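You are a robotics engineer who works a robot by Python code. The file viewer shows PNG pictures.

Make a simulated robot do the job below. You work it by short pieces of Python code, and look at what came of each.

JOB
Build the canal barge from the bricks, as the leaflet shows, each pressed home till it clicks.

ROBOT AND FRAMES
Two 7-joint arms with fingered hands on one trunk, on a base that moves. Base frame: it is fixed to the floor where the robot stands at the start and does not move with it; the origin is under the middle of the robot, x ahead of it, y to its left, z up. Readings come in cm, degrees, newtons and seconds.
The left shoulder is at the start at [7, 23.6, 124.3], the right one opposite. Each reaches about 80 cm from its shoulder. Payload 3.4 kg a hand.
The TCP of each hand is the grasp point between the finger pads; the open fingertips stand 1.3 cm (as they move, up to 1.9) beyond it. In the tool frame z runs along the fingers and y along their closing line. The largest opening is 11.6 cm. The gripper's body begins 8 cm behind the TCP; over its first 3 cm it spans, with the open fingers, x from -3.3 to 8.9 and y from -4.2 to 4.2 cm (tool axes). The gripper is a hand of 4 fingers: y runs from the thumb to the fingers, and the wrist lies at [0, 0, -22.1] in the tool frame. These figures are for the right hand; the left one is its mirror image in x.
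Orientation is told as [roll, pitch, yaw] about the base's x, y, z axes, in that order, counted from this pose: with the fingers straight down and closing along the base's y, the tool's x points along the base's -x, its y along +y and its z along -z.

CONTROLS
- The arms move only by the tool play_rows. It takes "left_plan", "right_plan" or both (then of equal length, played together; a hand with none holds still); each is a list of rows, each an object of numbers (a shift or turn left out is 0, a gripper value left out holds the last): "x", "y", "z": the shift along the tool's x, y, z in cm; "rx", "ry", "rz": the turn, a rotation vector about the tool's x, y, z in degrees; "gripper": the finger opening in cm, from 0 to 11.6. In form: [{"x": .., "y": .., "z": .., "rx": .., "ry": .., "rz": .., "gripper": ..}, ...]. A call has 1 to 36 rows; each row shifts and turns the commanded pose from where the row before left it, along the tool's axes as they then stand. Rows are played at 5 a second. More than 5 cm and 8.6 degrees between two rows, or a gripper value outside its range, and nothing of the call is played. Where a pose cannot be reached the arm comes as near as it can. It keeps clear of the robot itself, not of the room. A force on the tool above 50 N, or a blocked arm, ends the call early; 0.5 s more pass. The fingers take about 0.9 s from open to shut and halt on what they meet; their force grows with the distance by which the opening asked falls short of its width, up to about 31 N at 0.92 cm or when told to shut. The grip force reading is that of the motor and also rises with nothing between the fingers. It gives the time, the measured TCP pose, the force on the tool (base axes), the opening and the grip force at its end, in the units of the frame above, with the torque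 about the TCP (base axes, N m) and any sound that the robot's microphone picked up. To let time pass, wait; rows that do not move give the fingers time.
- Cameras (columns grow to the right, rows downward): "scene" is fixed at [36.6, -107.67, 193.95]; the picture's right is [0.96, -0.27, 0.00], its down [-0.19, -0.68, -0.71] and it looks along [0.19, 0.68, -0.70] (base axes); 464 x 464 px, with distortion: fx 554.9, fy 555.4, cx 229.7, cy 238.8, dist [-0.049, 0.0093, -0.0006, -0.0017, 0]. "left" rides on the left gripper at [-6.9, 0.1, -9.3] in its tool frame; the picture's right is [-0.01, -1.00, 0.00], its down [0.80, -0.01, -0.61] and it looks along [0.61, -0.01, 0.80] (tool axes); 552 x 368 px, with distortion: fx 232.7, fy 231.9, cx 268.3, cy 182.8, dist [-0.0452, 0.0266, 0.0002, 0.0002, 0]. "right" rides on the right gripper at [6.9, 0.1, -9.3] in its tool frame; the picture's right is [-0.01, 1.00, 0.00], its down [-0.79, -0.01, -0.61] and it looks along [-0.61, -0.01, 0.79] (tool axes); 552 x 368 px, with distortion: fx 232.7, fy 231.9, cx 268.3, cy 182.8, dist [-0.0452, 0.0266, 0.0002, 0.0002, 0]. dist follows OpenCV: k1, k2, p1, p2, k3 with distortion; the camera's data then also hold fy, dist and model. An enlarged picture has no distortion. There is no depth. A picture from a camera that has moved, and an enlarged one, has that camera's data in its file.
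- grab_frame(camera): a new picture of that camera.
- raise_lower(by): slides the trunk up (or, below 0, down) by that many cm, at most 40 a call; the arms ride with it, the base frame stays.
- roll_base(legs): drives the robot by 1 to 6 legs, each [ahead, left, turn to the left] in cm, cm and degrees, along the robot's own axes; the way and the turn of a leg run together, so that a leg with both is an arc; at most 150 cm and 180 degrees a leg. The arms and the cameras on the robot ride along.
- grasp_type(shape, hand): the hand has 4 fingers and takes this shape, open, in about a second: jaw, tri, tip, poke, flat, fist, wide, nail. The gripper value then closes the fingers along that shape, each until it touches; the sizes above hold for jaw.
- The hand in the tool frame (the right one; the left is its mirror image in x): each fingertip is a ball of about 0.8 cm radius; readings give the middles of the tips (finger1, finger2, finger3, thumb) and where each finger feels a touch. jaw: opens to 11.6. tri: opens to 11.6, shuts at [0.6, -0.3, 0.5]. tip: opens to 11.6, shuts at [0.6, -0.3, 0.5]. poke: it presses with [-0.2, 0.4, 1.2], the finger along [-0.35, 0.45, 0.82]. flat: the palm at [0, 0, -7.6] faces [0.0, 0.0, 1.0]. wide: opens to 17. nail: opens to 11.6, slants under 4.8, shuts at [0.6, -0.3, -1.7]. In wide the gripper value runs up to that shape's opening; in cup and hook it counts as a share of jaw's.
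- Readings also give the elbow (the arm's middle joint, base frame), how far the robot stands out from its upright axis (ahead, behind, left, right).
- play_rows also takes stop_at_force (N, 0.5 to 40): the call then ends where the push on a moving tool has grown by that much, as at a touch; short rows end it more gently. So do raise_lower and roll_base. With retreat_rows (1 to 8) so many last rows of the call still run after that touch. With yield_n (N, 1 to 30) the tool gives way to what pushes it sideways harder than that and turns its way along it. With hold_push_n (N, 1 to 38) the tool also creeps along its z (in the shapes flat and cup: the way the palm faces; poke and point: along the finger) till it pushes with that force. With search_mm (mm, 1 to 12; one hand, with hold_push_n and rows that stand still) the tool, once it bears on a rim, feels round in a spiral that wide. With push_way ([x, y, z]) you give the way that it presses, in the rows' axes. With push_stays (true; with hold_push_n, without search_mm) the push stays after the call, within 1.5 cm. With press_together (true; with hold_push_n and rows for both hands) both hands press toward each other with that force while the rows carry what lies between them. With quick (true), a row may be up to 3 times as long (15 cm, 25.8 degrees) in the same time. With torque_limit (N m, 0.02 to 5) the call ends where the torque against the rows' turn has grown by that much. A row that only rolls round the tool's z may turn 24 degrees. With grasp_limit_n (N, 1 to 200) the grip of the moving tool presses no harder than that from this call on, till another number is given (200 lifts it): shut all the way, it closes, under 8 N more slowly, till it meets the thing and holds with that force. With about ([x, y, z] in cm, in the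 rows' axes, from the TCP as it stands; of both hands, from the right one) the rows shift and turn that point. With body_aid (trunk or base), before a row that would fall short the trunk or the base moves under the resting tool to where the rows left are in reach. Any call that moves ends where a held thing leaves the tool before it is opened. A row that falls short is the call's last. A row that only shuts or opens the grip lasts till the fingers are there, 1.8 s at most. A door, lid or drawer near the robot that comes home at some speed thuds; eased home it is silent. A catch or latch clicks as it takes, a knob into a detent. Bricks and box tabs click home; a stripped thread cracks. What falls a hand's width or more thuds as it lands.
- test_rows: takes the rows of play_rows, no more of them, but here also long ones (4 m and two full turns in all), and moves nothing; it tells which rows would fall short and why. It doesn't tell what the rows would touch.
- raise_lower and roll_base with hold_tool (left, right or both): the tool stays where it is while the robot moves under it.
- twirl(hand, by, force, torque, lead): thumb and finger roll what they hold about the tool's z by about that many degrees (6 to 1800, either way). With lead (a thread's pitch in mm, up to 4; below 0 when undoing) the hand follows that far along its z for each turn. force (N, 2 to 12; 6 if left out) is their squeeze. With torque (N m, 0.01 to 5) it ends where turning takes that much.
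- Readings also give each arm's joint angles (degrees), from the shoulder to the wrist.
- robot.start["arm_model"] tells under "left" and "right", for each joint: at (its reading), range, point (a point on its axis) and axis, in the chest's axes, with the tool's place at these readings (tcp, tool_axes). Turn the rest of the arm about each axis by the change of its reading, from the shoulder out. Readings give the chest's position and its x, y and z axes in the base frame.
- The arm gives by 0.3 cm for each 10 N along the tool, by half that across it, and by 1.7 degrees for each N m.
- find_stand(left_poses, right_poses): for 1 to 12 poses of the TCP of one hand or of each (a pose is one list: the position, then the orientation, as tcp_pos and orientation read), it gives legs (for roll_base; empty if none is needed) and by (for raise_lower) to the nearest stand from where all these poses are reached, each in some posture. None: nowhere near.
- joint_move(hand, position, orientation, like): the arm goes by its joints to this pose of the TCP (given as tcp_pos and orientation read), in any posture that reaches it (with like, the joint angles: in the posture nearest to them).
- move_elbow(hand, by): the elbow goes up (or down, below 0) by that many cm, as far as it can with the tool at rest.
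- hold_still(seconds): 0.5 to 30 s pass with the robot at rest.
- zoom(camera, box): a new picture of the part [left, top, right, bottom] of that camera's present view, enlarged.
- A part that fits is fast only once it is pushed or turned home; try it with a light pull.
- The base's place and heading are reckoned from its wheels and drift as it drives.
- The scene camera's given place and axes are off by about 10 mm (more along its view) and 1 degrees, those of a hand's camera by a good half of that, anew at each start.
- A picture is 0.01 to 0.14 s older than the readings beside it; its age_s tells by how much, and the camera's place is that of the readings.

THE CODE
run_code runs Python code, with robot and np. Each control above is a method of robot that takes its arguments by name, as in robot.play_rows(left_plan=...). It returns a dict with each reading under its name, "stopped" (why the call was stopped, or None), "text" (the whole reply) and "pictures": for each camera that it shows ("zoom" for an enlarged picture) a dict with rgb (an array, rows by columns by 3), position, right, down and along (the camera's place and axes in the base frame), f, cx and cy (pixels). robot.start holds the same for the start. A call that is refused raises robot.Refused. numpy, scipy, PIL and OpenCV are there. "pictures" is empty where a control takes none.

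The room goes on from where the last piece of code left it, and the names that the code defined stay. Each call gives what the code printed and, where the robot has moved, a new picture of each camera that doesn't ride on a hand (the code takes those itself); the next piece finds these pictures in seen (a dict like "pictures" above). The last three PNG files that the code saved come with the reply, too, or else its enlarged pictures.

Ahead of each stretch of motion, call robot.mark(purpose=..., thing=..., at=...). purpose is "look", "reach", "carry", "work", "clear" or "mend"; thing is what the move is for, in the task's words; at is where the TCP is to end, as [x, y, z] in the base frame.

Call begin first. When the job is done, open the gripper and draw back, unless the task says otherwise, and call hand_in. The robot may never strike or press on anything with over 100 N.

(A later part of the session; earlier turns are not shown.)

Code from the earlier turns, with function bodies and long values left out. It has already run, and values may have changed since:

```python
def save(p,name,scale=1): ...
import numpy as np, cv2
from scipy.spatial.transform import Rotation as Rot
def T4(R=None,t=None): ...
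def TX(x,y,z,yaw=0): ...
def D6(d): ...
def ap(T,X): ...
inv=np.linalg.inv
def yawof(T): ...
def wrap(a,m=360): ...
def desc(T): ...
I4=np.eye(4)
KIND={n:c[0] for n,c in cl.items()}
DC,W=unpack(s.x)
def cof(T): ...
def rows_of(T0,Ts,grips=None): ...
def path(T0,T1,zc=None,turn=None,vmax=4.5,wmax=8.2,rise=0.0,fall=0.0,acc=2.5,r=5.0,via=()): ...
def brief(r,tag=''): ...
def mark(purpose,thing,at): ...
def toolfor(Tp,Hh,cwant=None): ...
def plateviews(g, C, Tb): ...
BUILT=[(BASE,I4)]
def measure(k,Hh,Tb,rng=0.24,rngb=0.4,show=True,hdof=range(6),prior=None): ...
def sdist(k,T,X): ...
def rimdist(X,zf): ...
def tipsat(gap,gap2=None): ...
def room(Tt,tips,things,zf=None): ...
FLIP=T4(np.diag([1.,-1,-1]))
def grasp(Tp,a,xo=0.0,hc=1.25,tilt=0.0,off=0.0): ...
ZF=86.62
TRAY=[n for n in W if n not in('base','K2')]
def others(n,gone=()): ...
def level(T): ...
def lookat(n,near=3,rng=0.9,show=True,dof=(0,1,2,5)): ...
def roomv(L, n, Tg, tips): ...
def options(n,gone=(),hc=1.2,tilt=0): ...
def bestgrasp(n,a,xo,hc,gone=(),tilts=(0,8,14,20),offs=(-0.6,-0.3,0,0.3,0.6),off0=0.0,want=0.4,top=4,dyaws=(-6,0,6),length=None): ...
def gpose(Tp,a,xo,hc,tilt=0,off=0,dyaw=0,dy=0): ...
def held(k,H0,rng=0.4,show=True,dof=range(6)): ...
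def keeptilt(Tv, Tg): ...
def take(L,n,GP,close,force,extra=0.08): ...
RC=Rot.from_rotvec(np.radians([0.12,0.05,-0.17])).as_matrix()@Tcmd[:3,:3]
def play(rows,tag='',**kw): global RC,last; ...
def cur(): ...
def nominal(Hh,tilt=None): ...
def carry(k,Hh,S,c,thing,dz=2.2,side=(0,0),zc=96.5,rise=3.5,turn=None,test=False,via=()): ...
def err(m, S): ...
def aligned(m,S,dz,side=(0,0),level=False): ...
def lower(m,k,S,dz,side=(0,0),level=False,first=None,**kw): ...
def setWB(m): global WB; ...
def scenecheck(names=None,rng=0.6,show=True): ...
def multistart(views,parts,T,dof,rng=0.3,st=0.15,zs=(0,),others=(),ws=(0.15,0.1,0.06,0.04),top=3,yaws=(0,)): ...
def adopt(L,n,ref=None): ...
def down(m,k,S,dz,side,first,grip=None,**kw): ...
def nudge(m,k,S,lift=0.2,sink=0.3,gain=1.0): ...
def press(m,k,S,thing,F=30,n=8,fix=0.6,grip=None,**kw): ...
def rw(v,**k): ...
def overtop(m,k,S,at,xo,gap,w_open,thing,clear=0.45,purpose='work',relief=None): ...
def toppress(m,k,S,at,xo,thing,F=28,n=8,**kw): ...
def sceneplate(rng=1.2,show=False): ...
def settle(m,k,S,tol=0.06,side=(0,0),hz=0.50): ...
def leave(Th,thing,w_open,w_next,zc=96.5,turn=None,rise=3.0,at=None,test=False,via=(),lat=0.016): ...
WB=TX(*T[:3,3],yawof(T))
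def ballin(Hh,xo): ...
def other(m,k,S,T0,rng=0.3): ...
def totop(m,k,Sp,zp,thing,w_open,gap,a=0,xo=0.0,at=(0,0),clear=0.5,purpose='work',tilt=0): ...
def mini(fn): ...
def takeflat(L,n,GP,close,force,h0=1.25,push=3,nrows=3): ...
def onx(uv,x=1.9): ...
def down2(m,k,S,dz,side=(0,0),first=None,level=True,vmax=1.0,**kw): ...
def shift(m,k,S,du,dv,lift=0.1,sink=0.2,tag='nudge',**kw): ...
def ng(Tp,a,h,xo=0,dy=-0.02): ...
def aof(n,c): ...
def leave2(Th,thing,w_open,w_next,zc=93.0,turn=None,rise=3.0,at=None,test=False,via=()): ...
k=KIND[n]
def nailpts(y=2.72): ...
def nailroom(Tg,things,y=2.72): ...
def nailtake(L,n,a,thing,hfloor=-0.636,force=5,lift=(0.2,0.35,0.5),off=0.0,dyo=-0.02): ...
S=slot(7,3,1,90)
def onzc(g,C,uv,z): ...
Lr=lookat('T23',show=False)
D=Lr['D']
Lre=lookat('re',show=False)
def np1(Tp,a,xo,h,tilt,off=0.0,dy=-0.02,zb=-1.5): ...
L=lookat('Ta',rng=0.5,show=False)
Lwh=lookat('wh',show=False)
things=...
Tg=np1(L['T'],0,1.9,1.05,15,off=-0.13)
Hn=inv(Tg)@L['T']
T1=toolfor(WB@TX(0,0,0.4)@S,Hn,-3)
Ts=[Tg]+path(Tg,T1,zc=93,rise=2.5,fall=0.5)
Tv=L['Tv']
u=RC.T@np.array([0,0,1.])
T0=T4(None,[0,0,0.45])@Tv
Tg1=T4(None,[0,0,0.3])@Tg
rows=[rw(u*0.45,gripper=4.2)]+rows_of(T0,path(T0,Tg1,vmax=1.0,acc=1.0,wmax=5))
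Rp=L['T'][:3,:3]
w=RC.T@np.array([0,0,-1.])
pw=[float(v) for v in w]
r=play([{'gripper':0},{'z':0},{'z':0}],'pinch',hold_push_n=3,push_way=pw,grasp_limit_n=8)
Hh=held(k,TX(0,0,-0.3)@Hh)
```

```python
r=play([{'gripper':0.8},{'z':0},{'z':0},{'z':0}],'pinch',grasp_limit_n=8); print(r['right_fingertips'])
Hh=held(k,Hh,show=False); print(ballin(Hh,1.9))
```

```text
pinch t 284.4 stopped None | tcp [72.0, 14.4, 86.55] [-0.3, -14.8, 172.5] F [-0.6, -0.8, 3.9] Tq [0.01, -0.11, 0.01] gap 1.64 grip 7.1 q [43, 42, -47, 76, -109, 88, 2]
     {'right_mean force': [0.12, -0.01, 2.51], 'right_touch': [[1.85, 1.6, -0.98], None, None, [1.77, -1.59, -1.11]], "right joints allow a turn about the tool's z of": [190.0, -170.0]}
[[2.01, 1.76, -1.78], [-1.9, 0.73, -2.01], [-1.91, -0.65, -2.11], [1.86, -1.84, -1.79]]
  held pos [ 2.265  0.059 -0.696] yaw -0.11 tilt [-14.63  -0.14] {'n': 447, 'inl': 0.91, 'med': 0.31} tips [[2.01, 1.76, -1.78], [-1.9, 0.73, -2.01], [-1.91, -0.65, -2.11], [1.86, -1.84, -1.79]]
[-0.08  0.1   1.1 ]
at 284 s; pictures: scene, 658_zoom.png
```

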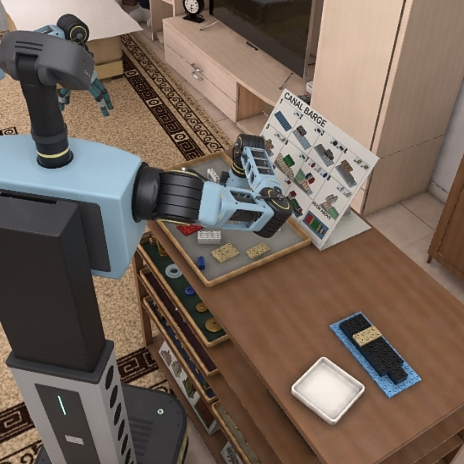

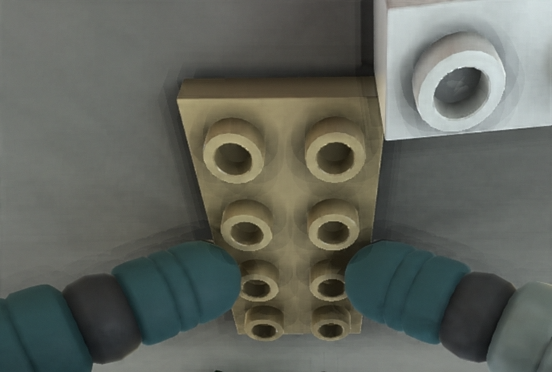

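```python
u=RC.T@np.array([0,0,1.])
r=play([rw(u*0.12),rw(u*0.2),rw(u*0.35)],'lift'); Hh=held(k,Hh,show=False); print(r['time_s'],ballin(Hh,1.9))
if not r['stopped']:
    r=robot.hold_still(seconds=1.5); last=r; brief(r,'wait'); Hh=held(k,Hh); print(r['time_s'],ballin(Hh,1.9))
```

```text
lift t 285.6 stopped None | tcp [72.07, 14.31, 87.07] [-0.2, -14.8, 172.4] F [-0.3, -0.1, -0.7] Tq [-0.03, 0.03, 0.0] gap 1.44 grip 3.5 q [44, 42, -47, 76, -109, 89, 2]
     {'right_touch': [[1.8, 1.59, -0.84], None, None, [1.82, -1.45, -0.92]], "right joints allow a turn about the tool's z of": [190.0, -170.0]}
  held pos [ 2.253  0.093 -0.555] yaw -0.27 tilt [-12.56  -0.25] {'n': 447, 'inl': 0.88, 'med': 0.3} tips [[1.86, 1.73, -1.69], [-1.91, 0.81, -1.98], [-1.93, -0.84, -1.86], [1.92, -1.75, -1.72]]
285.6 [-0.13  0.1   1.17]
wait t 287.1 stopped None | tcp [72.08, 14.32, 87.06] [-0.2, -14.9, 172.4] F [-0.5, -0.6, -0.7] Tq [0.0, 0.01, -0.02] gap 1.45 grip 3.4 q [44, 42, -47, 76, -109, 89, 2]
     {'right_mean force': [0.21, -0.01, -0.06], 'right_touch': [[1.83, 1.55, -0.94], None, None, [1.87, -1.49, -0.9]]}
  held pos [ 2.254  0.09  -0.558] yaw -0.18 tilt [-12.5   -0.07] {'n': 461, 'inl': 0.88, 'med': 0.34} tips [[1.82, 1.93, -1.7], [-1.89, 0.76, -1.93], [-1.88, -0.93, -1.85], [1.92, -1.75, -1.72]]
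287.1 [-0.16 -0.    1.17]
at 287 s; pictures: scene, o1.png, h.png
```

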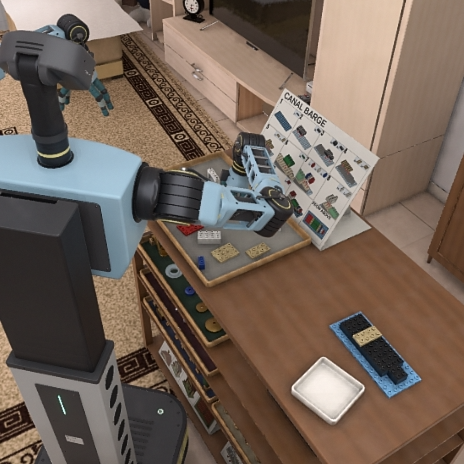

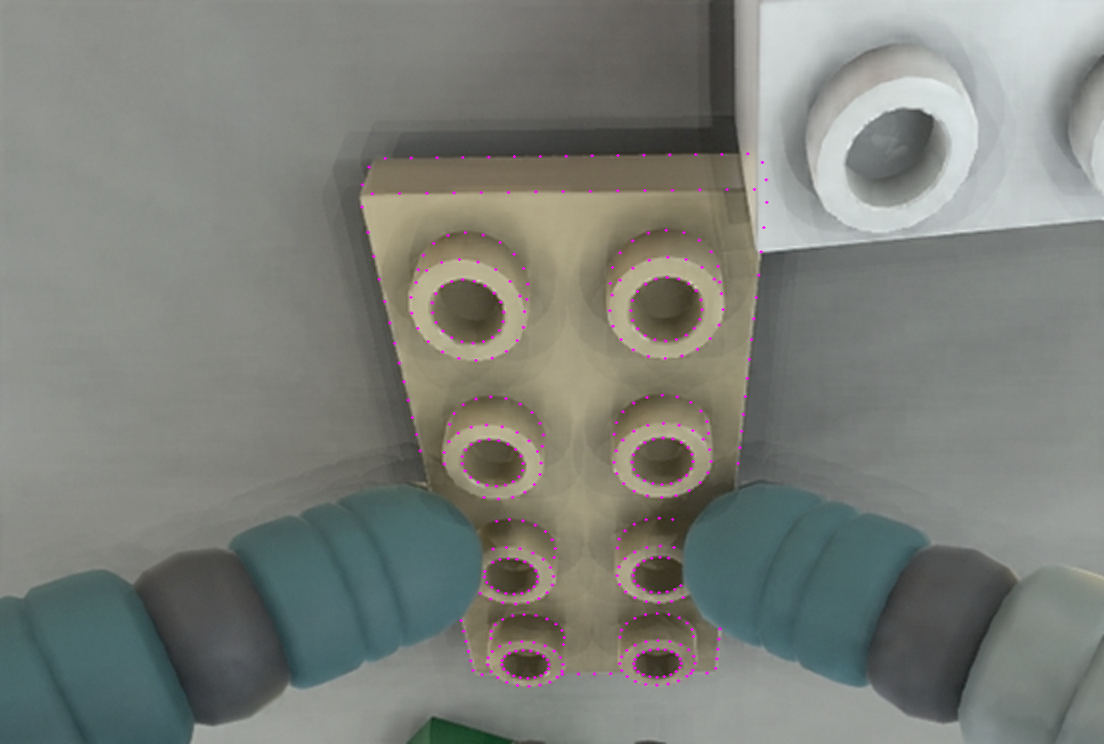

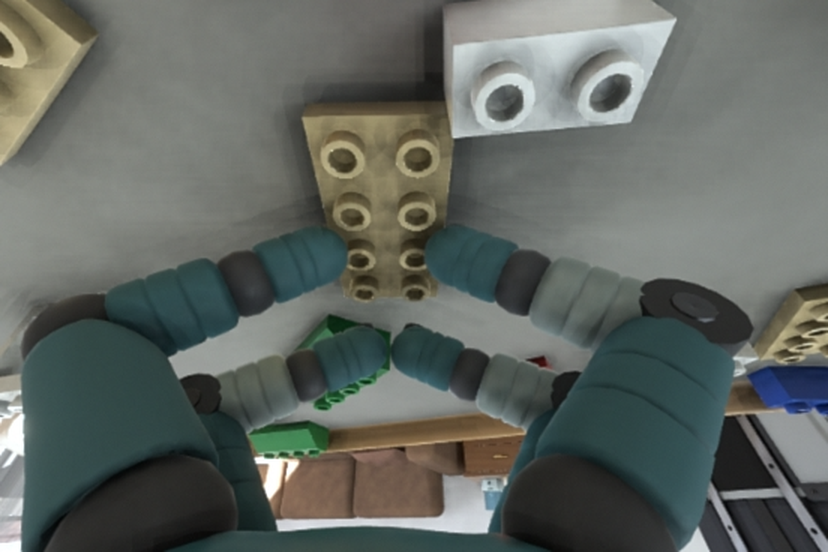

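```python
TRAY.remove('Ta'); KK=k
m=carry(k,Hh,S,-3,'tan 2x4 plate',dz=2.0,side=(0.15,0),zc=92.5,rise=2.5)
print(last['right_elbow'],last['right_fingertips'],ballin(m['Hh'],1.9))
```

```text
carry t 291.9 stopped None | tcp [88.65, -44.54, 90.94] [0.3, -12.7, -168.1] F [-0.4, -0.4, -0.7] Tq [0.01, 0.0, 0.0] gap 1.45 grip 3.1 q [32, 117, -98, 76, -41, 57, -102]
     {'right_touch': [[2.24, 1.58, -0.91], None, None, [2.23, -1.67, -0.88]], "right joints allow a turn about the tool's z of": [320.0, -70.0]}
  held pos [ 2.304  0.046 -0.511] yaw -0.30 tilt [-15.6   -0.11] {'n': 446, 'inl': 0.88, 'med': 0.32} | plate pos [ 90.819 -44.692  86.165] yaw -77.47 tilt [ 0.01 -0.11] {'n': 2454, 'inl': 0.9, 'med': 0.4}
  error pos [-0.563  0.293  2.181] yaw -0.34 tilt [-0.4  -2.96]
[69.98, -39.14, 133.06] [[1.95, 1.77, -1.79], [-1.83, 0.93, -1.9], [-1.88, -0.93, -1.85], [1.92, -1.75, -1.72]] [-0.05  0.03  1.27]
at 292 s; pictures: scene, o1.png
```

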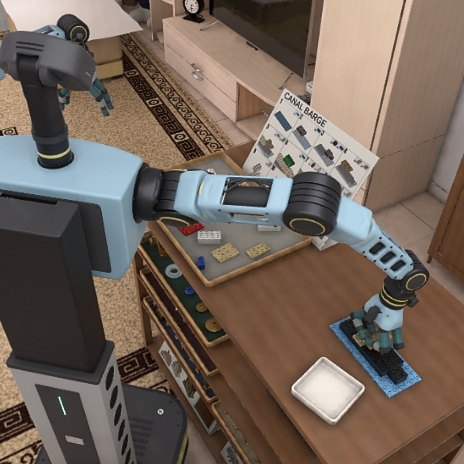

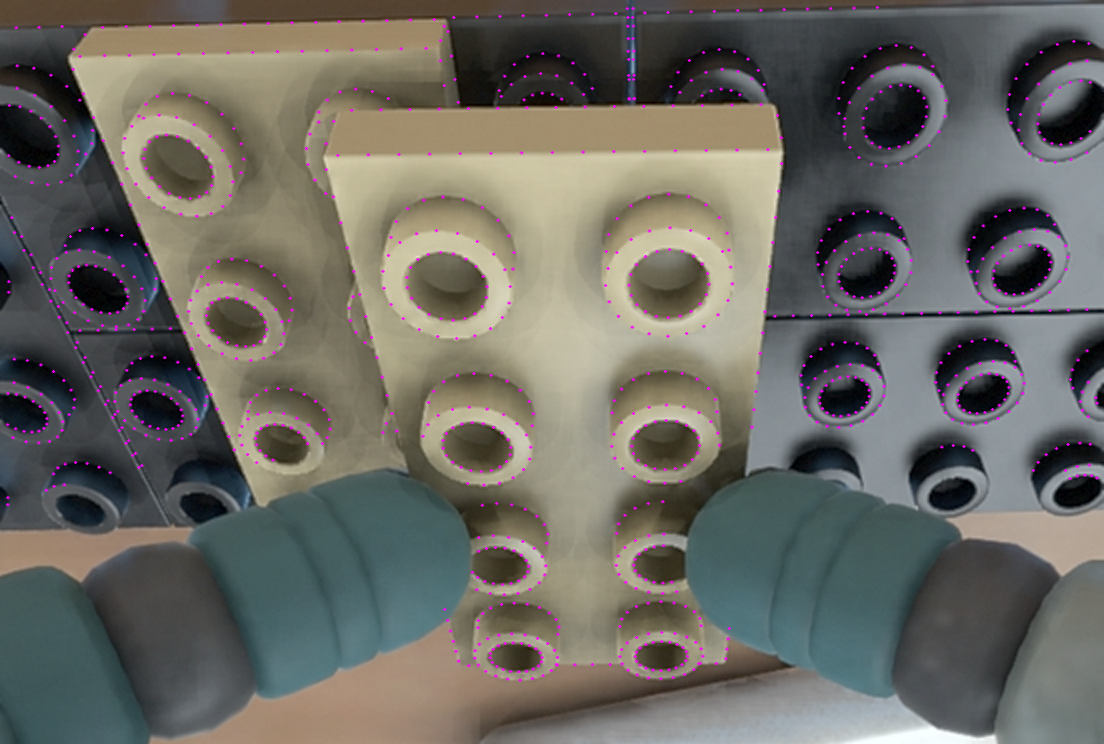

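```python
m=down2(m,k,S,0.62,side=(0.06,0),first=(1.5,(0.15,0)))
print(ballin(m['Hh'],1.9))
```

```text
lower t 293.1 stopped None | tcp [88.55, -45.15, 89.5] [-0.1, -15.5, -167.9] F [0.7, 0.4, -1.4] Tq [-0.02, 0.0, 0.01] gap 1.45 grip 3.6 q [33, 113, -101, 71, -40, 59, -104]
     {'right_touch': [[2.2, 1.61, -0.91], None, None, [2.17, -1.55, -0.91]], "right joints allow a turn about the tool's z of": [300.0, -70.0]}
  held pos [ 2.309  0.046 -0.518] yaw -0.27 tilt [-15.69  -0.12] {'n': 446, 'inl': 0.89, 'med': 0.32} | plate pos [ 90.825 -44.783  86.163] yaw -77.48 tilt [-0.01 -0.07] {'n': 1787, 'inl': 0.85, 'med': 0.43}
  error pos [ 0.014 -0.053  0.613] yaw -0.14 tilt [-0.11 -0.32] tips [[1.95, 1.77, -1.79], [-1.83, 0.93, -1.9], [-1.88, -0.93, -1.85], [1.92, -1.75, -1.72]]
[-0.06  0.03  1.26]
at 293 s; pictures: scene, o1.png
```

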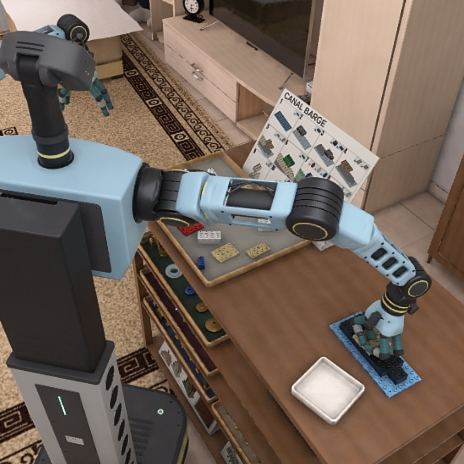

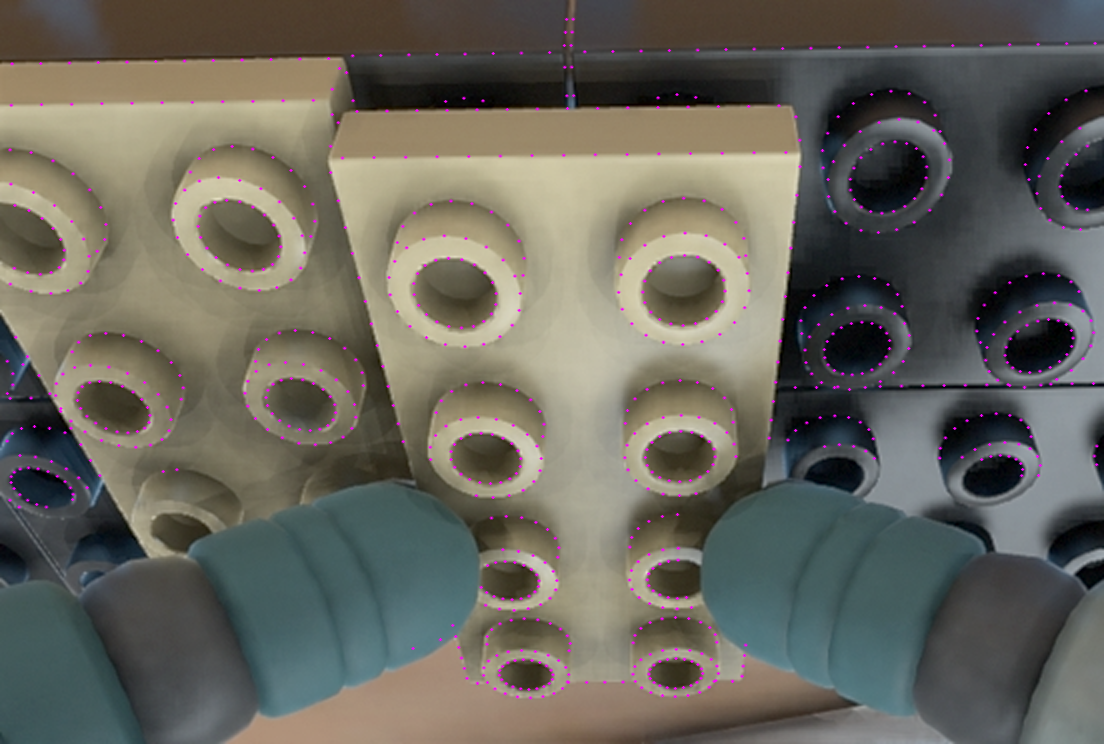

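```python
m=shift(m,k,S,0.0,0.075,lift=0.0,sink=0.26,tag='set in')
print(ballin(m['Hh'],1.9))
```

```text
set in t 294.0 stopped None | tcp [88.44, -45.31, 89.17] [-0.5, -16.0, -167.6] F [0.1, -0.6, 1.8] Tq [0.02, -0.05, -0.02] gap 1.46 grip 3.7 q [34, 112, -101, 70, -39, 60, -105]
     {'right_touch': [[2.16, 1.54, -0.95], None, None, [2.23, -1.6, -0.86]], "right joints allow a turn about the tool's z of": [300.0, -70.0]}
  held pos [ 2.309  0.046 -0.517] yaw -0.28 tilt [-15.7   -0.12] {'n': 446, 'inl': 0.9, 'med': 0.31} | plate pos [ 90.912 -44.652  86.059] yaw -77.44 tilt [-0.02 -0.04] {'n': 1713, 'inl': 0.84, 'med': 0.44}
  error pos [ 0.046 -0.139  0.485] yaw 0.00 tilt [0.14 0.06]
[-0.06  0.03  1.26]
at 294 s; pictures: scene, o1.png
```

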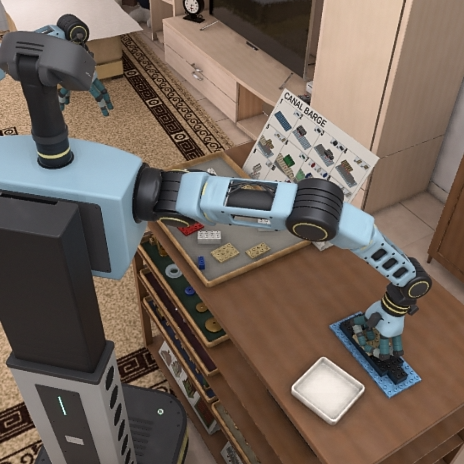

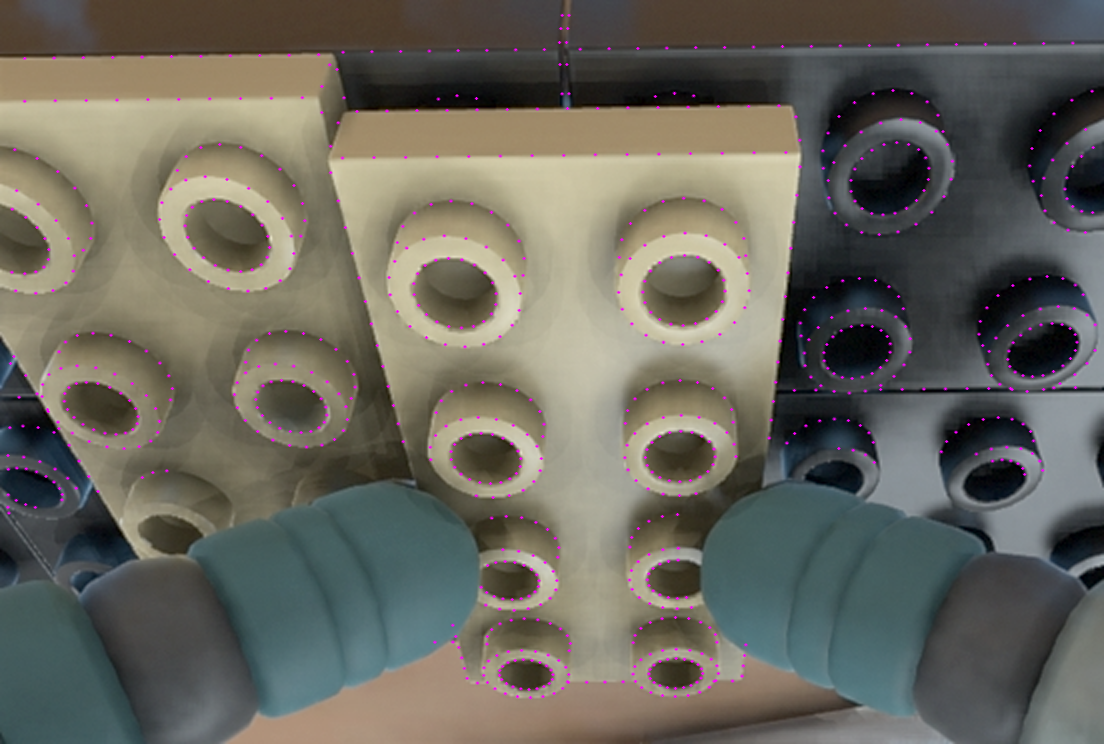

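```python
m=shift(m,k,S,-0.04,0.16,lift=0.12,sink=0.18,tag='nudge')
```

```text
nudge t 295.0 stopped None | tcp [88.63, -45.25, 89.08] [-0.5, -15.9, -167.6] F [-0.4, 0.1, 3.7] Tq [0.04, -0.05, 0.03] gap 1.51 grip 3.7 q [34, 112, -101, 70, -39, 60, -105]
     {'right_touch': [[2.23, 1.58, -0.91], None, None, [2.28, -1.64, -0.91]], "right joints allow a turn about the tool's z of": [300.0, -70.0]}
  held pos [ 2.322  0.059 -0.529] yaw -0.53 tilt [-15.68  -0.39] {'n': 447, 'inl': 0.9, 'med': 0.34} | plate pos [ 90.907 -44.636  86.096] yaw -77.17 tilt [-0.   -0.02] {'n': 2018, 'inl': 0.85, 'med': 0.43}
  error pos [0.004 0.054 0.409] yaw 0.01 tilt [-0.1   0.02]
at 295 s; pictures: scene, o1.png
```

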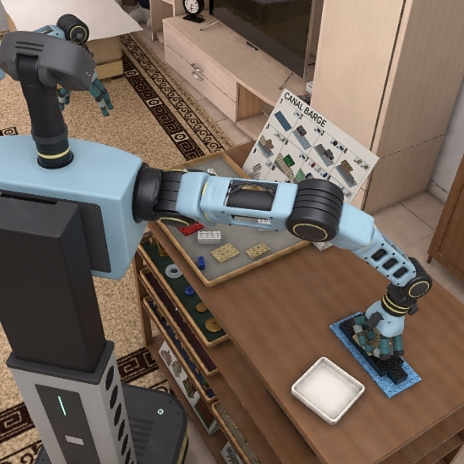

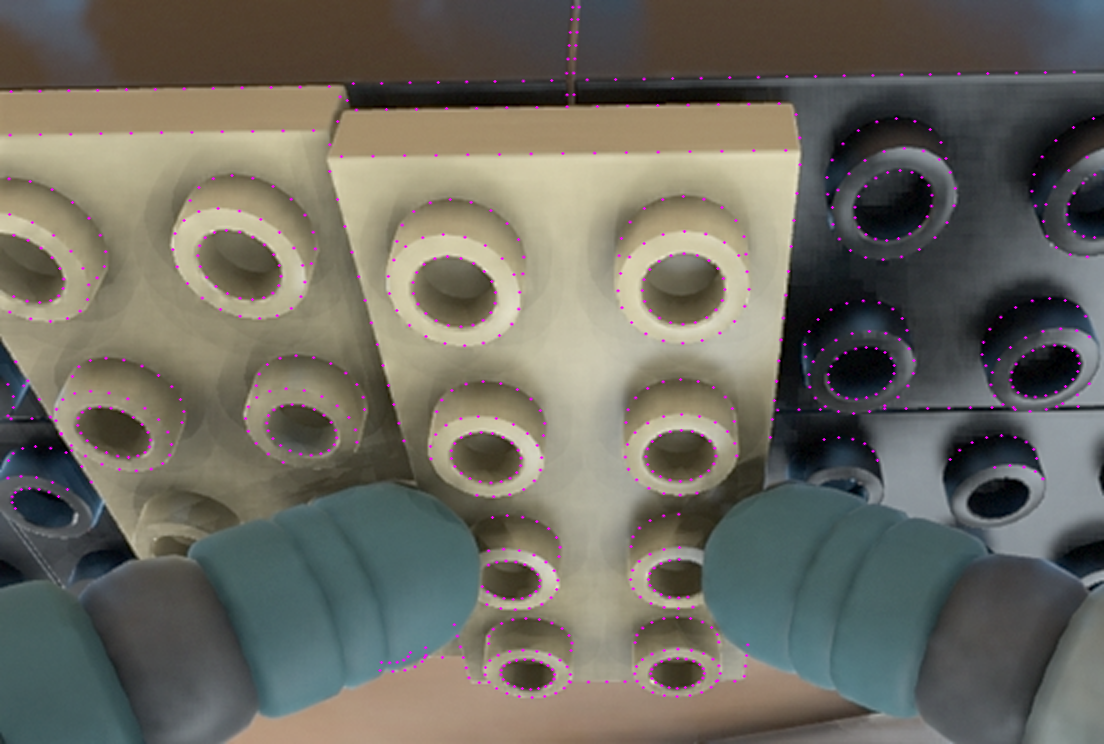

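```python
def nailtop(m,k,S,thing,xo,w_open=2.6,up=1.1,F=34,n=9,at=(0,0),gap=0.3):
    "let go of a plate that sits in the lead-in, shut the tips over it and press"
    u=RC.T@np.array([0,0,1.]); Tp=m['Tb']@T4(None,S[:3,3]); ball=ap(m['Tv'],[xo,0.02,-1.8]).ravel()
    d=ap(Tp,[at[0],at[1],0]).ravel()-ball; d[2]=0; d=m['Tv'][:3,:3].T@d
    mark('work',thing,m['Tv'][:3,3]+[0,0,0.2])
    play([{'gripper':w_open},rw(u*up*0.45),rw(u*up*0.55+d*0.3),rw(d*0.7,gripper=gap)],'over top',grasp_limit_n=12)
    m2=measure(k,TX(0,0,up)@m['Hh'],m['Tb'],rng=0.4); print('  error',desc(err(m2,S)),'balls over',ap(inv(Tp)@m2['Tv'],last['right_fingertips']).round(2).tolist())
    return m2
m=nailtop(m,k,S,'tan 2x4 plate',1.9)
```

```text
over top t 298.1 stopped None | tcp [88.7, -45.22, 90.08] [-0.5, -15.6, -167.4] F [-0.2, -0.6, 0.3] Tq [0.01, 0.0, 0.0] gap 0.23 grip 0.2 q [33, 114, -100, 71, -40, 61, -105]
     {"right joints allow a turn about the tool's z of": [300.0, -70.0]}
  held pos [ 2.571 -0.085  0.435] yaw -0.50 tilt [-15.68  -0.22] {'n': 302, 'inl': 0.83, 'med': 0.33} | plate pos [ 91.003 -44.741  85.98 ] yaw -77.04 tilt [-0.02 -0.09] {'n': 2281, 'inl': 0.9, 'med': 0.38}
  error pos [0.005 0.059 0.405] yaw -0.04 tilt [ 0.15 -0.09] balls over [[0.94, 0.01, 2.6], [0.99, -3.6, 3.71], [-0.67, -3.66, 3.75], [-0.7, -0.1, 2.69]]
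at 298 s; pictures: scene, o1.png
```

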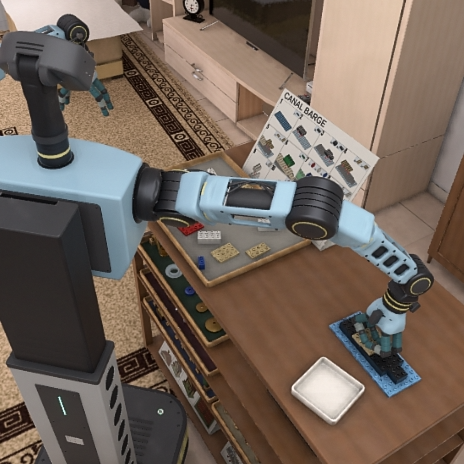

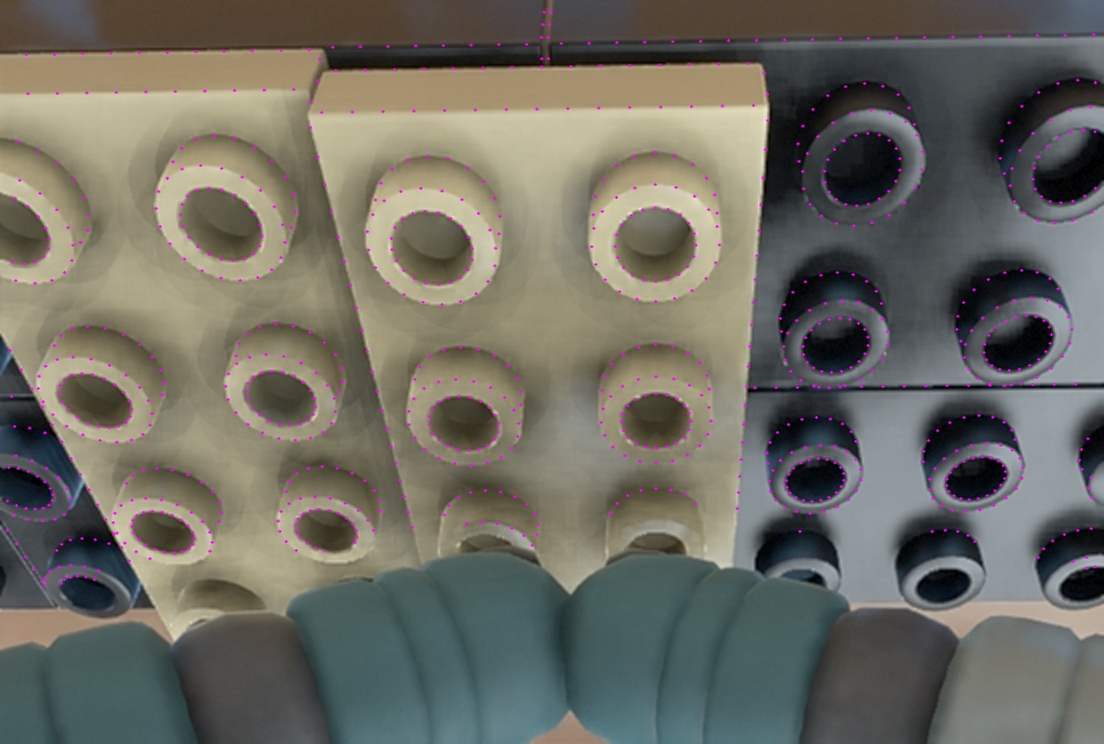

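```python
def vpress(m,k,S,thing,duv=(0,0),F=34,n=9,drop=0.8):
    d=RC.T@m['Tb'][:3,:3]@np.array([duv[0],duv[1],0]); w=RC.T@np.array([0,0,-1.]); kw={} if w[2]>0.999 else dict(push_way=[float(v) for v in w])
    mark('work',thing,m['Tv'][:3,3]-[0,0,drop]); p0=np.array(last['right_tcp_pos'])
    r=play([rw(d)]+[{'z':0}]*n,'top press',hold_push_n=F,**kw)
    H0=inv(T4(None,np.array(r['right_tcp_pos'])-p0)@m['Tv'])@m['Tb']@S
    if abs(wrap(yawof(H0)-yawof(m['Hh'])))>90: H0=H0@TX(0,0,0,180)
    m=measure(k,H0,m['Tb'],rng=0.4); print('  error',desc(err(m,S)),'tips',r['right_fingertips']); m['click']='click' in str(r.get('heard','')); return m
m=vpress(m,k,S,'tan 2x4 plate',duv=(-0.12,-0.05))
```

```text
top press t 300.7 stopped None | tcp [88.79, -45.25, 88.81] [-0.6, -13.8, -167.5] F [-1.4, -0.9, 36.8] Tq [0.27, -0.65, 0.01] gap 0.18 grip 0.0 q [34, 111, -103, 68, -38, 58, -106]
     {'right_mean force': [-0.46, -0.09, 23.89], 'right_touch': [[1.69, 0.38, -1.24], None, None, [1.76, -0.61, -1.24]], "right joints allow a turn about the tool's z of": [300.0, -70.0], 'heard': 'click'}
    commanded turn reset [ 0.56 -1.71  0.02]
  held pos [ 2.186 -0.046 -0.34 ] yaw -0.53 tilt [-14.11  -0.46] {'n': 286, 'inl': 0.83, 'med': 0.42} | plate pos [ 90.944 -44.784  86.108] yaw -77.02 tilt [-0.09 -0.09] {'n': 2292, 'inl': 0.88, 'med': 0.42}
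  error pos [0.007 0.045 0.039] yaw -0.06 tilt [-0.11 -0.22] tips [[1.89, 0.59, -1.89], [-1.93, 0.91, -1.61], [-1.94, -0.85, -1.68], [1.88, -0.69, -1.88]]
at 301 s; pictures: scene, o1.png
```

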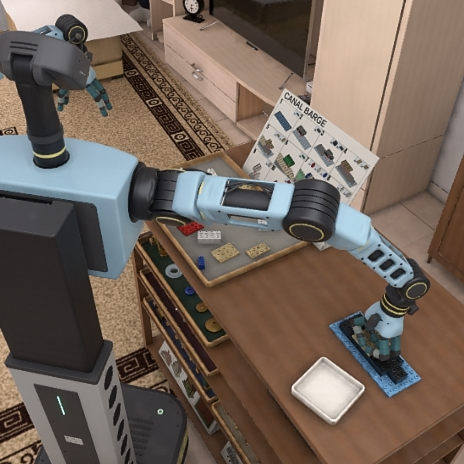

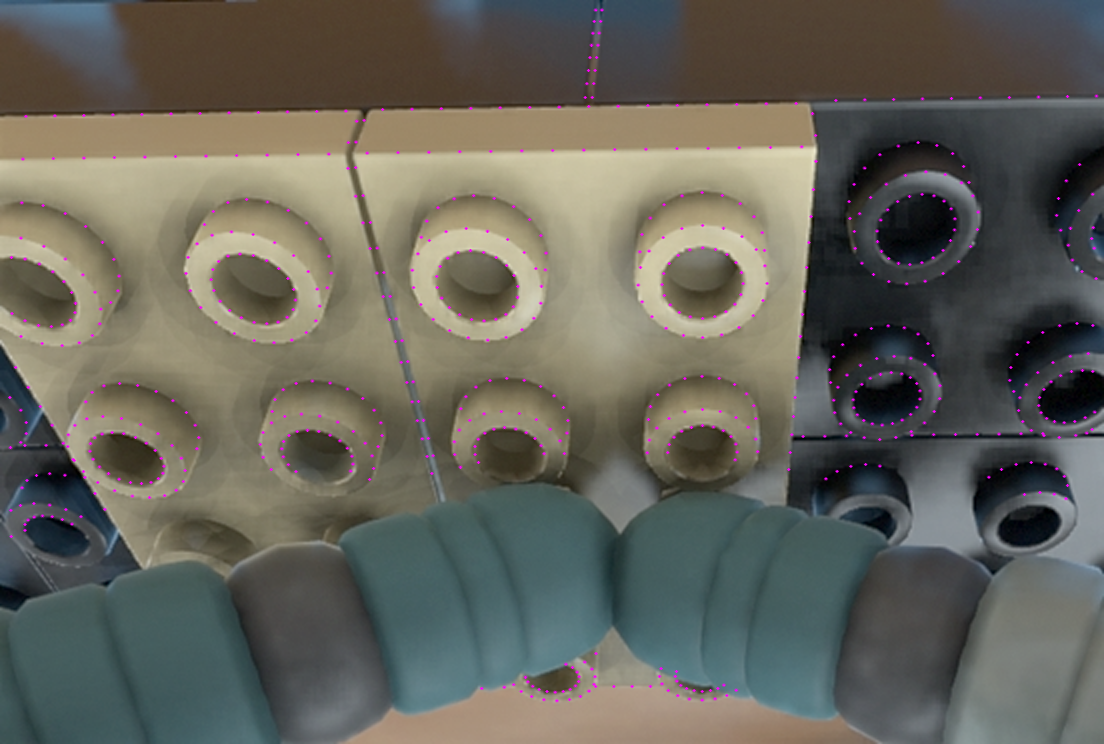

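```python
BUILT.append((k,S)); setWB(m)
RC=Rot.from_rotvec(-np.radians([0.56,-1.71,0.02])).as_matrix()@RC
_vp=vpress
def vpress(m,k,S,thing,**kw):
    global RC
    R0=RC.copy(); m=_vp(m,k,S,thing,**kw); RC=R0; return m
n='T34'; k=KIND[n]; a=aof(n,5); Th=np1(W[n],a,1.9,3.8,15,off=-0.13,dy=1.08,zb=0.5); print(a,cof(Th),desc(Th))
rows=leave2(Th,'tan 3x4 plate',0.3,7.3,zc=94.0,test=True)
if 1: leave2(Th,'tan 3x4 plate',0.3,7.3,zc=94.0,at=np1(W[n],a,1.9,1.0,15,off=-0.13,dy=2.0)[:3,3])
L=lookat(n); save(L['g'],'h.png',1.5)
```

```text
0 4.7546517422457555 pos [64.182 -6.112 91.407] yaw 20.25 tilt [-13.91  -5.13]
17 every row is in reach
right fingertips at the last pose, as now bent (base frame): [[66.4, -5.8, 92.7], [63.0, -7.4, 93.5], [62.4, -5.7, 93.5], [65.9, -4.6, 92.7]]
to tan 3x4 plate t 305.5 stopped None | tcp [63.94, -5.91, 91.45] [-0.2, -15.0, -159.7] F [0.1, -0.1, 0.1] Tq [-0.01, 0.03, 0.03] gap 7.28 grip 0.1 q [-6, 76, -14, 130, -99, 86, -6]
     {"right joints allow a turn about the tool's z of": [180.0, -160.0]}
  elbow [73.92, -32.92, 116.95] tips [[1.88, 4.55, 0.49], [-1.94, 4.37, 0.54], [-1.87, -4.39, 0.51], [1.9, -4.47, 0.35]]
   T34 in tool pos [ 3.467 -0.797  4.129] yaw 0.26 tilt [-14.92  -0.16] moved [ 0.22  0.   -0.07] -0.18 {'n': 746, 'inl': 0.93, 'med': 0.28}
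at 305 s; pictures: scene, o1.png, h.png
```

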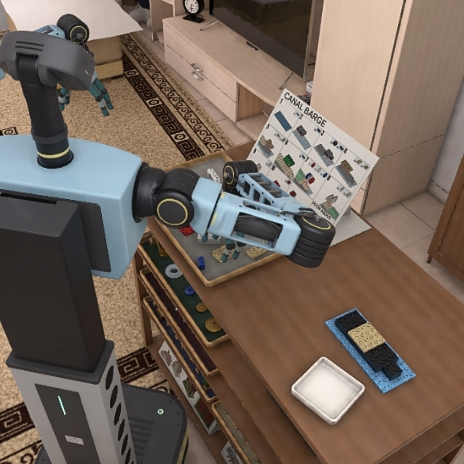

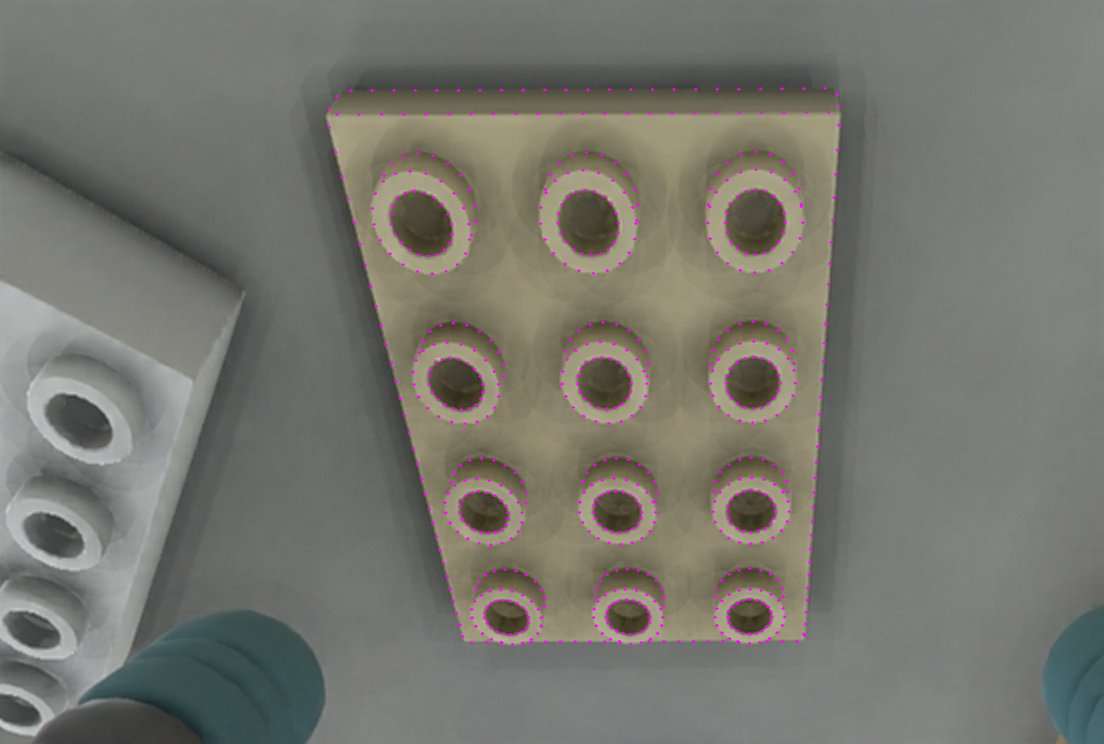

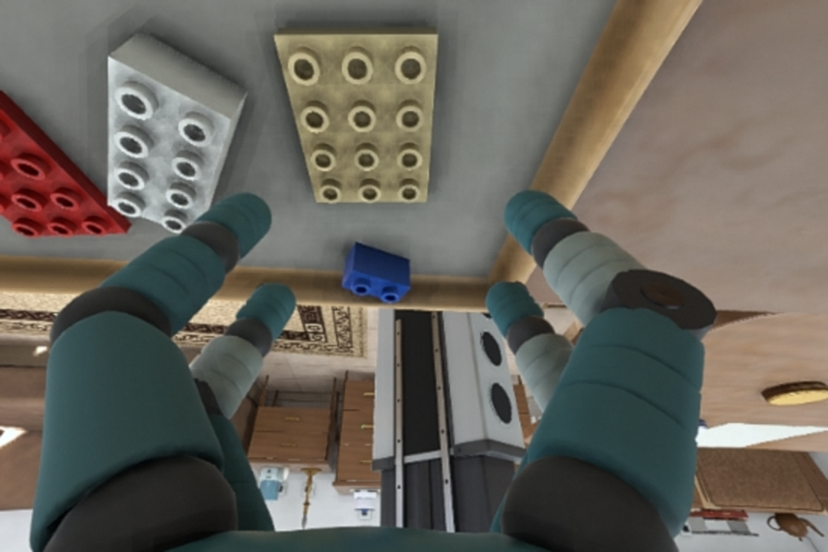

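```python
CM=np.array([0,2.15,2.8,4.2,5.1,5.7,7.3,11.6])
TY=np.array([.8,1.8,2.15,2.7,3.09,3.33,4.43,6.6]); TZ=np.array([-1.7,-1.8,-1.7,-1.52,-1.14,-.72,.5,.5])
JY=np.array([1.25,1.2,1.15,1.05,.9,.76,.13,0]); JZ=np.array([-.9,-.95,-1.0,-1.07,-1.3,-1.45,-1.58,-1.58])
KY=np.array([4.3,4.2,4.1,3.9,3.6,3.3,1.56,1]); KZ=np.array([-2.2,-2.3,-2.4,-2.7,-3.0,-3.3,-3.96,-4.1])
def chain(cmd):
    I=lambda A:np.interp(cmd,CM,A); y,z=I(TY),I(TZ)
    ch=[(y,z,.8),(y+I(JY),z+I(JZ),.8),(y+I(KY),z+I(KZ),1.15),(4.0,-9,1.1)]
    return np.array([np.array(a)*(1-t)+np.array(b)*t for a,b in zip(ch[:-1],ch[1:]) for t in np.linspace(0,1,7)])
def nroom(Tg,things,cmd,cmd2=None,xo=1.9,top=3):
    res=[]
    for sx in(1,-1):
        P=chain(cmd if (cmd2 is None or sx*xo>0) else cmd2)
        for sy in(1,-1):
            X=ap(Tg,np.c_[np.full(len(P),1.9*sx),P[:,0]*sy,P[:,1]])
            for q,(k_,T_) in things.items():
                d=np.ravel(sdist(k_,T_,X))-P[:,2]; res.append((round(float(d.min()),2),q,sx,sy,int(d.argmin())))
            d=np.ravel(rimdist(X,ZF))-P[:,2]; res.append((round(float(d.min()),2),'rim',sx,sy,int(d.argmin())))
    return sorted(res)[:top]
La=lookat('Wa',show=False); Lb=lookat('bl',show=False)
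print(desc(inv(L['T'])@La['T']))
things={'Wa':(KIND['Wa'],La['T']),'bl':(KIND['bl'],Lb['T']),'Tc':(KIND['Tc'],L['D']@W['Tc'])}
plan=[(7.3,1.08),(6.8,1.2),(6.3,1.45),(5.8,1.8),(5.2,2.05),(4.2,2.05)]
for cmd,dy in plan:
    T=np1(L['T'],a,1.9,1.0,15,off=-0.13,dy=dy,zb=np.interp(cmd,CM,TZ)); print(cmd,dy,'ball y',round(np.interp(cmd,CM,TY)-dy,2),nroom(T,things,cmd))
```

```text
Wa in tool pos [ 3.143 -7.854  4.223] yaw 36.18 tilt [-14.92  -0.16] moved [-0.    0.12 -0.06] 0.02 {'n': 481, 'inl': 0.96, 'med': 0.24}
   bl in tool pos [-4.041 -0.863  6.143] yaw -63.26 tilt [-14.92  -0.16] moved [-0.01  0.13 -0.06] -0.05 {'n': 189, 'inl': 0.91, 'med': 0.3}
pos [-0.368  7.055  0.013] yaw -34.96 tilt [0. 0.]
7.3 1.08 ball y 3.35 [(0.29, 'Wa', 1, -1, 5), (1.42, 'rim', -1, 1, 0), (1.59, 'rim', 1, 1, 9)]
6.8 1.2 ball y 2.89 [(0.38, 'Wa', 1, -1, 9), (1.45, 'rim', 1, 1, 10), (1.64, 'rim', -1, 1, 1)]
6.3 1.45 ball y 2.29 [(0.44, 'Wa', 1, -1, 10), (1.18, 'rim', 1, 1, 10), (1.68, 'rim', -1, 1, 2)]
5.8 1.8 ball y 1.6 [(0.48, 'Wa', 1, -1, 11), (0.87, 'rim', 1, 1, 10), (1.58, 'rim', -1, 1, 3)]
5.2 2.05 ball y 1.08 [(0.38, 'Wa', 1, -1, 12), (0.58, 'rim', 1, 1, 10), (1.35, 'rim', -1, 1, 9)]
4.2 2.05 ball y 0.65 [(0.16, 'Wa', 1, -1, 12), (0.39, 'rim', 1, 1, 11), (1.17, 'rim', -1, 1, 9)]
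at 305 s; pictures: 711_zoom.png, 713_zoom.png
```

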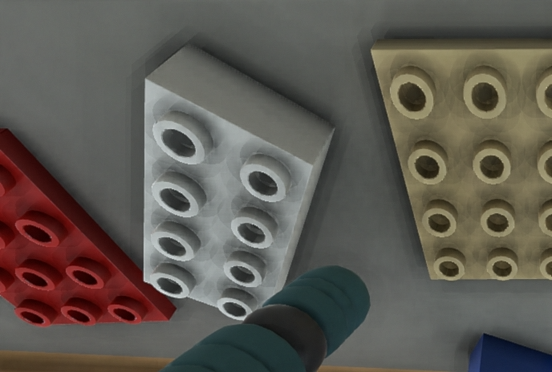

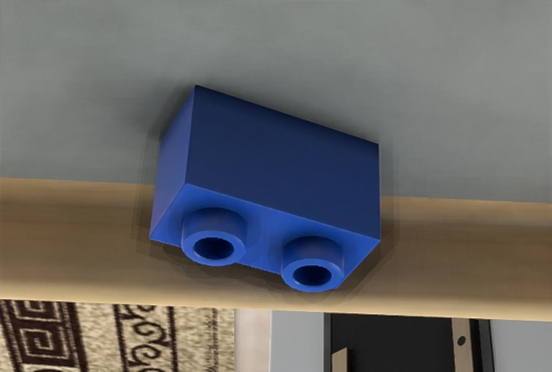

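```python
Tv=L['Tv']
def lvl(T):  # keep the present lean, as commanded
    return keeptilt(Tv,T)
def pose(cmd,dy,h): return np1(L['T'],a,1.9,h,15,off=-0.13,dy=dy,zb=np.interp(cmd,CM,TZ))
T1=pose(7.3,1.1,0.95); mid=np.r_[T1[:2,3],Tv[2,3]-0.6]
Ts=path(Tv,T1,via=[mid],vmax=1.0,acc=1.0); gr=[None]*len(Ts)
r=play(rows_of(Tv,Ts,gr),'down')
Hh=held(k,inv(T1)@L['T'],show=False); print(ballin(Hh,1.9))
```

```text
down t 306.8 stopped None | tcp [64.29, -6.22, 88.64] [-0.2, -15.1, -159.7] F [0.0, -0.3, 0.0] Tq [-0.02, -0.01, 0.01] gap 7.28 grip 0.1 q [-6, 73, -17, 126, -103, 84, -9]
     {"right joints allow a turn about the tool's z of": [190.0, -160.0]}
  held pos [ 2.263 -1.1    1.476] yaw 0.28 tilt [-15.12  -0.07] {'n': 738, 'inl': 0.94, 'med': 0.25} tips [[1.88, 4.55, 0.49], [-1.94, 4.37, 0.54], [-1.87, -4.39, 0.51], [1.9, -4.47, 0.35]]
[-0.11 -1.14  1.08]
at 307 s; pictures: scene, 716_zoom.png
```

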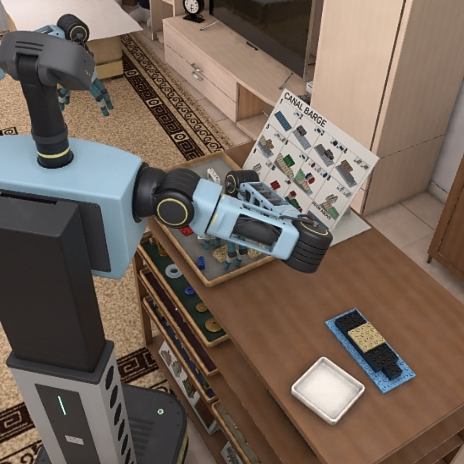

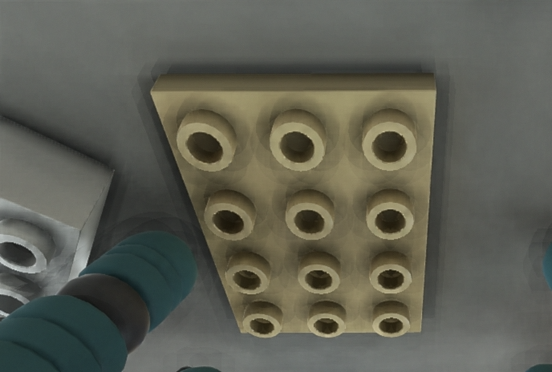

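```python
Tc_=T4(T1[:3,:3],T1[:3,3]+[0,0,0.13])
plan=[(6.85,1.25),(6.4,1.5),(5.95,1.82),(5.5,2.15)]
Ts=[pose(c_,dy,0.93) for c_,dy in plan]
r=play(rows_of(Tc_,Ts,[c_ for c_,_ in plan]),'scoop',grasp_limit_n=12,stop_at_force=14); print(r['right_fingertips'])
Hh=held(k,inv(Ts[-1])@L['T']@TX(0,-2.0,0),rng=0.6); print(ballin(Hh,1.9))
```

```text
scoop t 308.1 stopped stopped in row 4 (right hand): the force on the tool changed by as much as was asked; the commanded pose now lies on the row's line, as far along as the tool got | tcp [64.54, -6.34, 87.99] [0.1, -15.0, -159.8] F [0.2, -0.1, 0.0] Tq [0.0, 0.02, -0.01] gap 6.58 grip 4.2 q [-7, 73, -18, 126, -104, 84, -9]
     {"right joints allow a turn about the tool's z of": [200.0, -160.0], 'stopped in row 4 (right hand)': "the force on the tool changed by as much as was asked; the commanded pose now lies on the row's line, as far along as the tool got"}
    commanded turn reset [-0.    0.08  0.21]
[[1.87, 2.72, -0.08], [-1.85, 2.54, -0.04], [-1.97, -2.5, -0.12], [1.99, -3.14, -0.07]]
  held pos [ 2.307 -0.206  0.829] yaw -2.25 tilt [-14.97   0.25] {'n': 716, 'inl': 0.92, 'med': 0.24} tips [[1.87, 2.72, -0.08], [-1.85, 2.54, -0.04], [-1.97, -2.5, -0.12], [1.99, -3.14, -0.07]]
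[-0.16  0.01  0.94]
at 308 s; pictures: scene, o1.png, h.png
```

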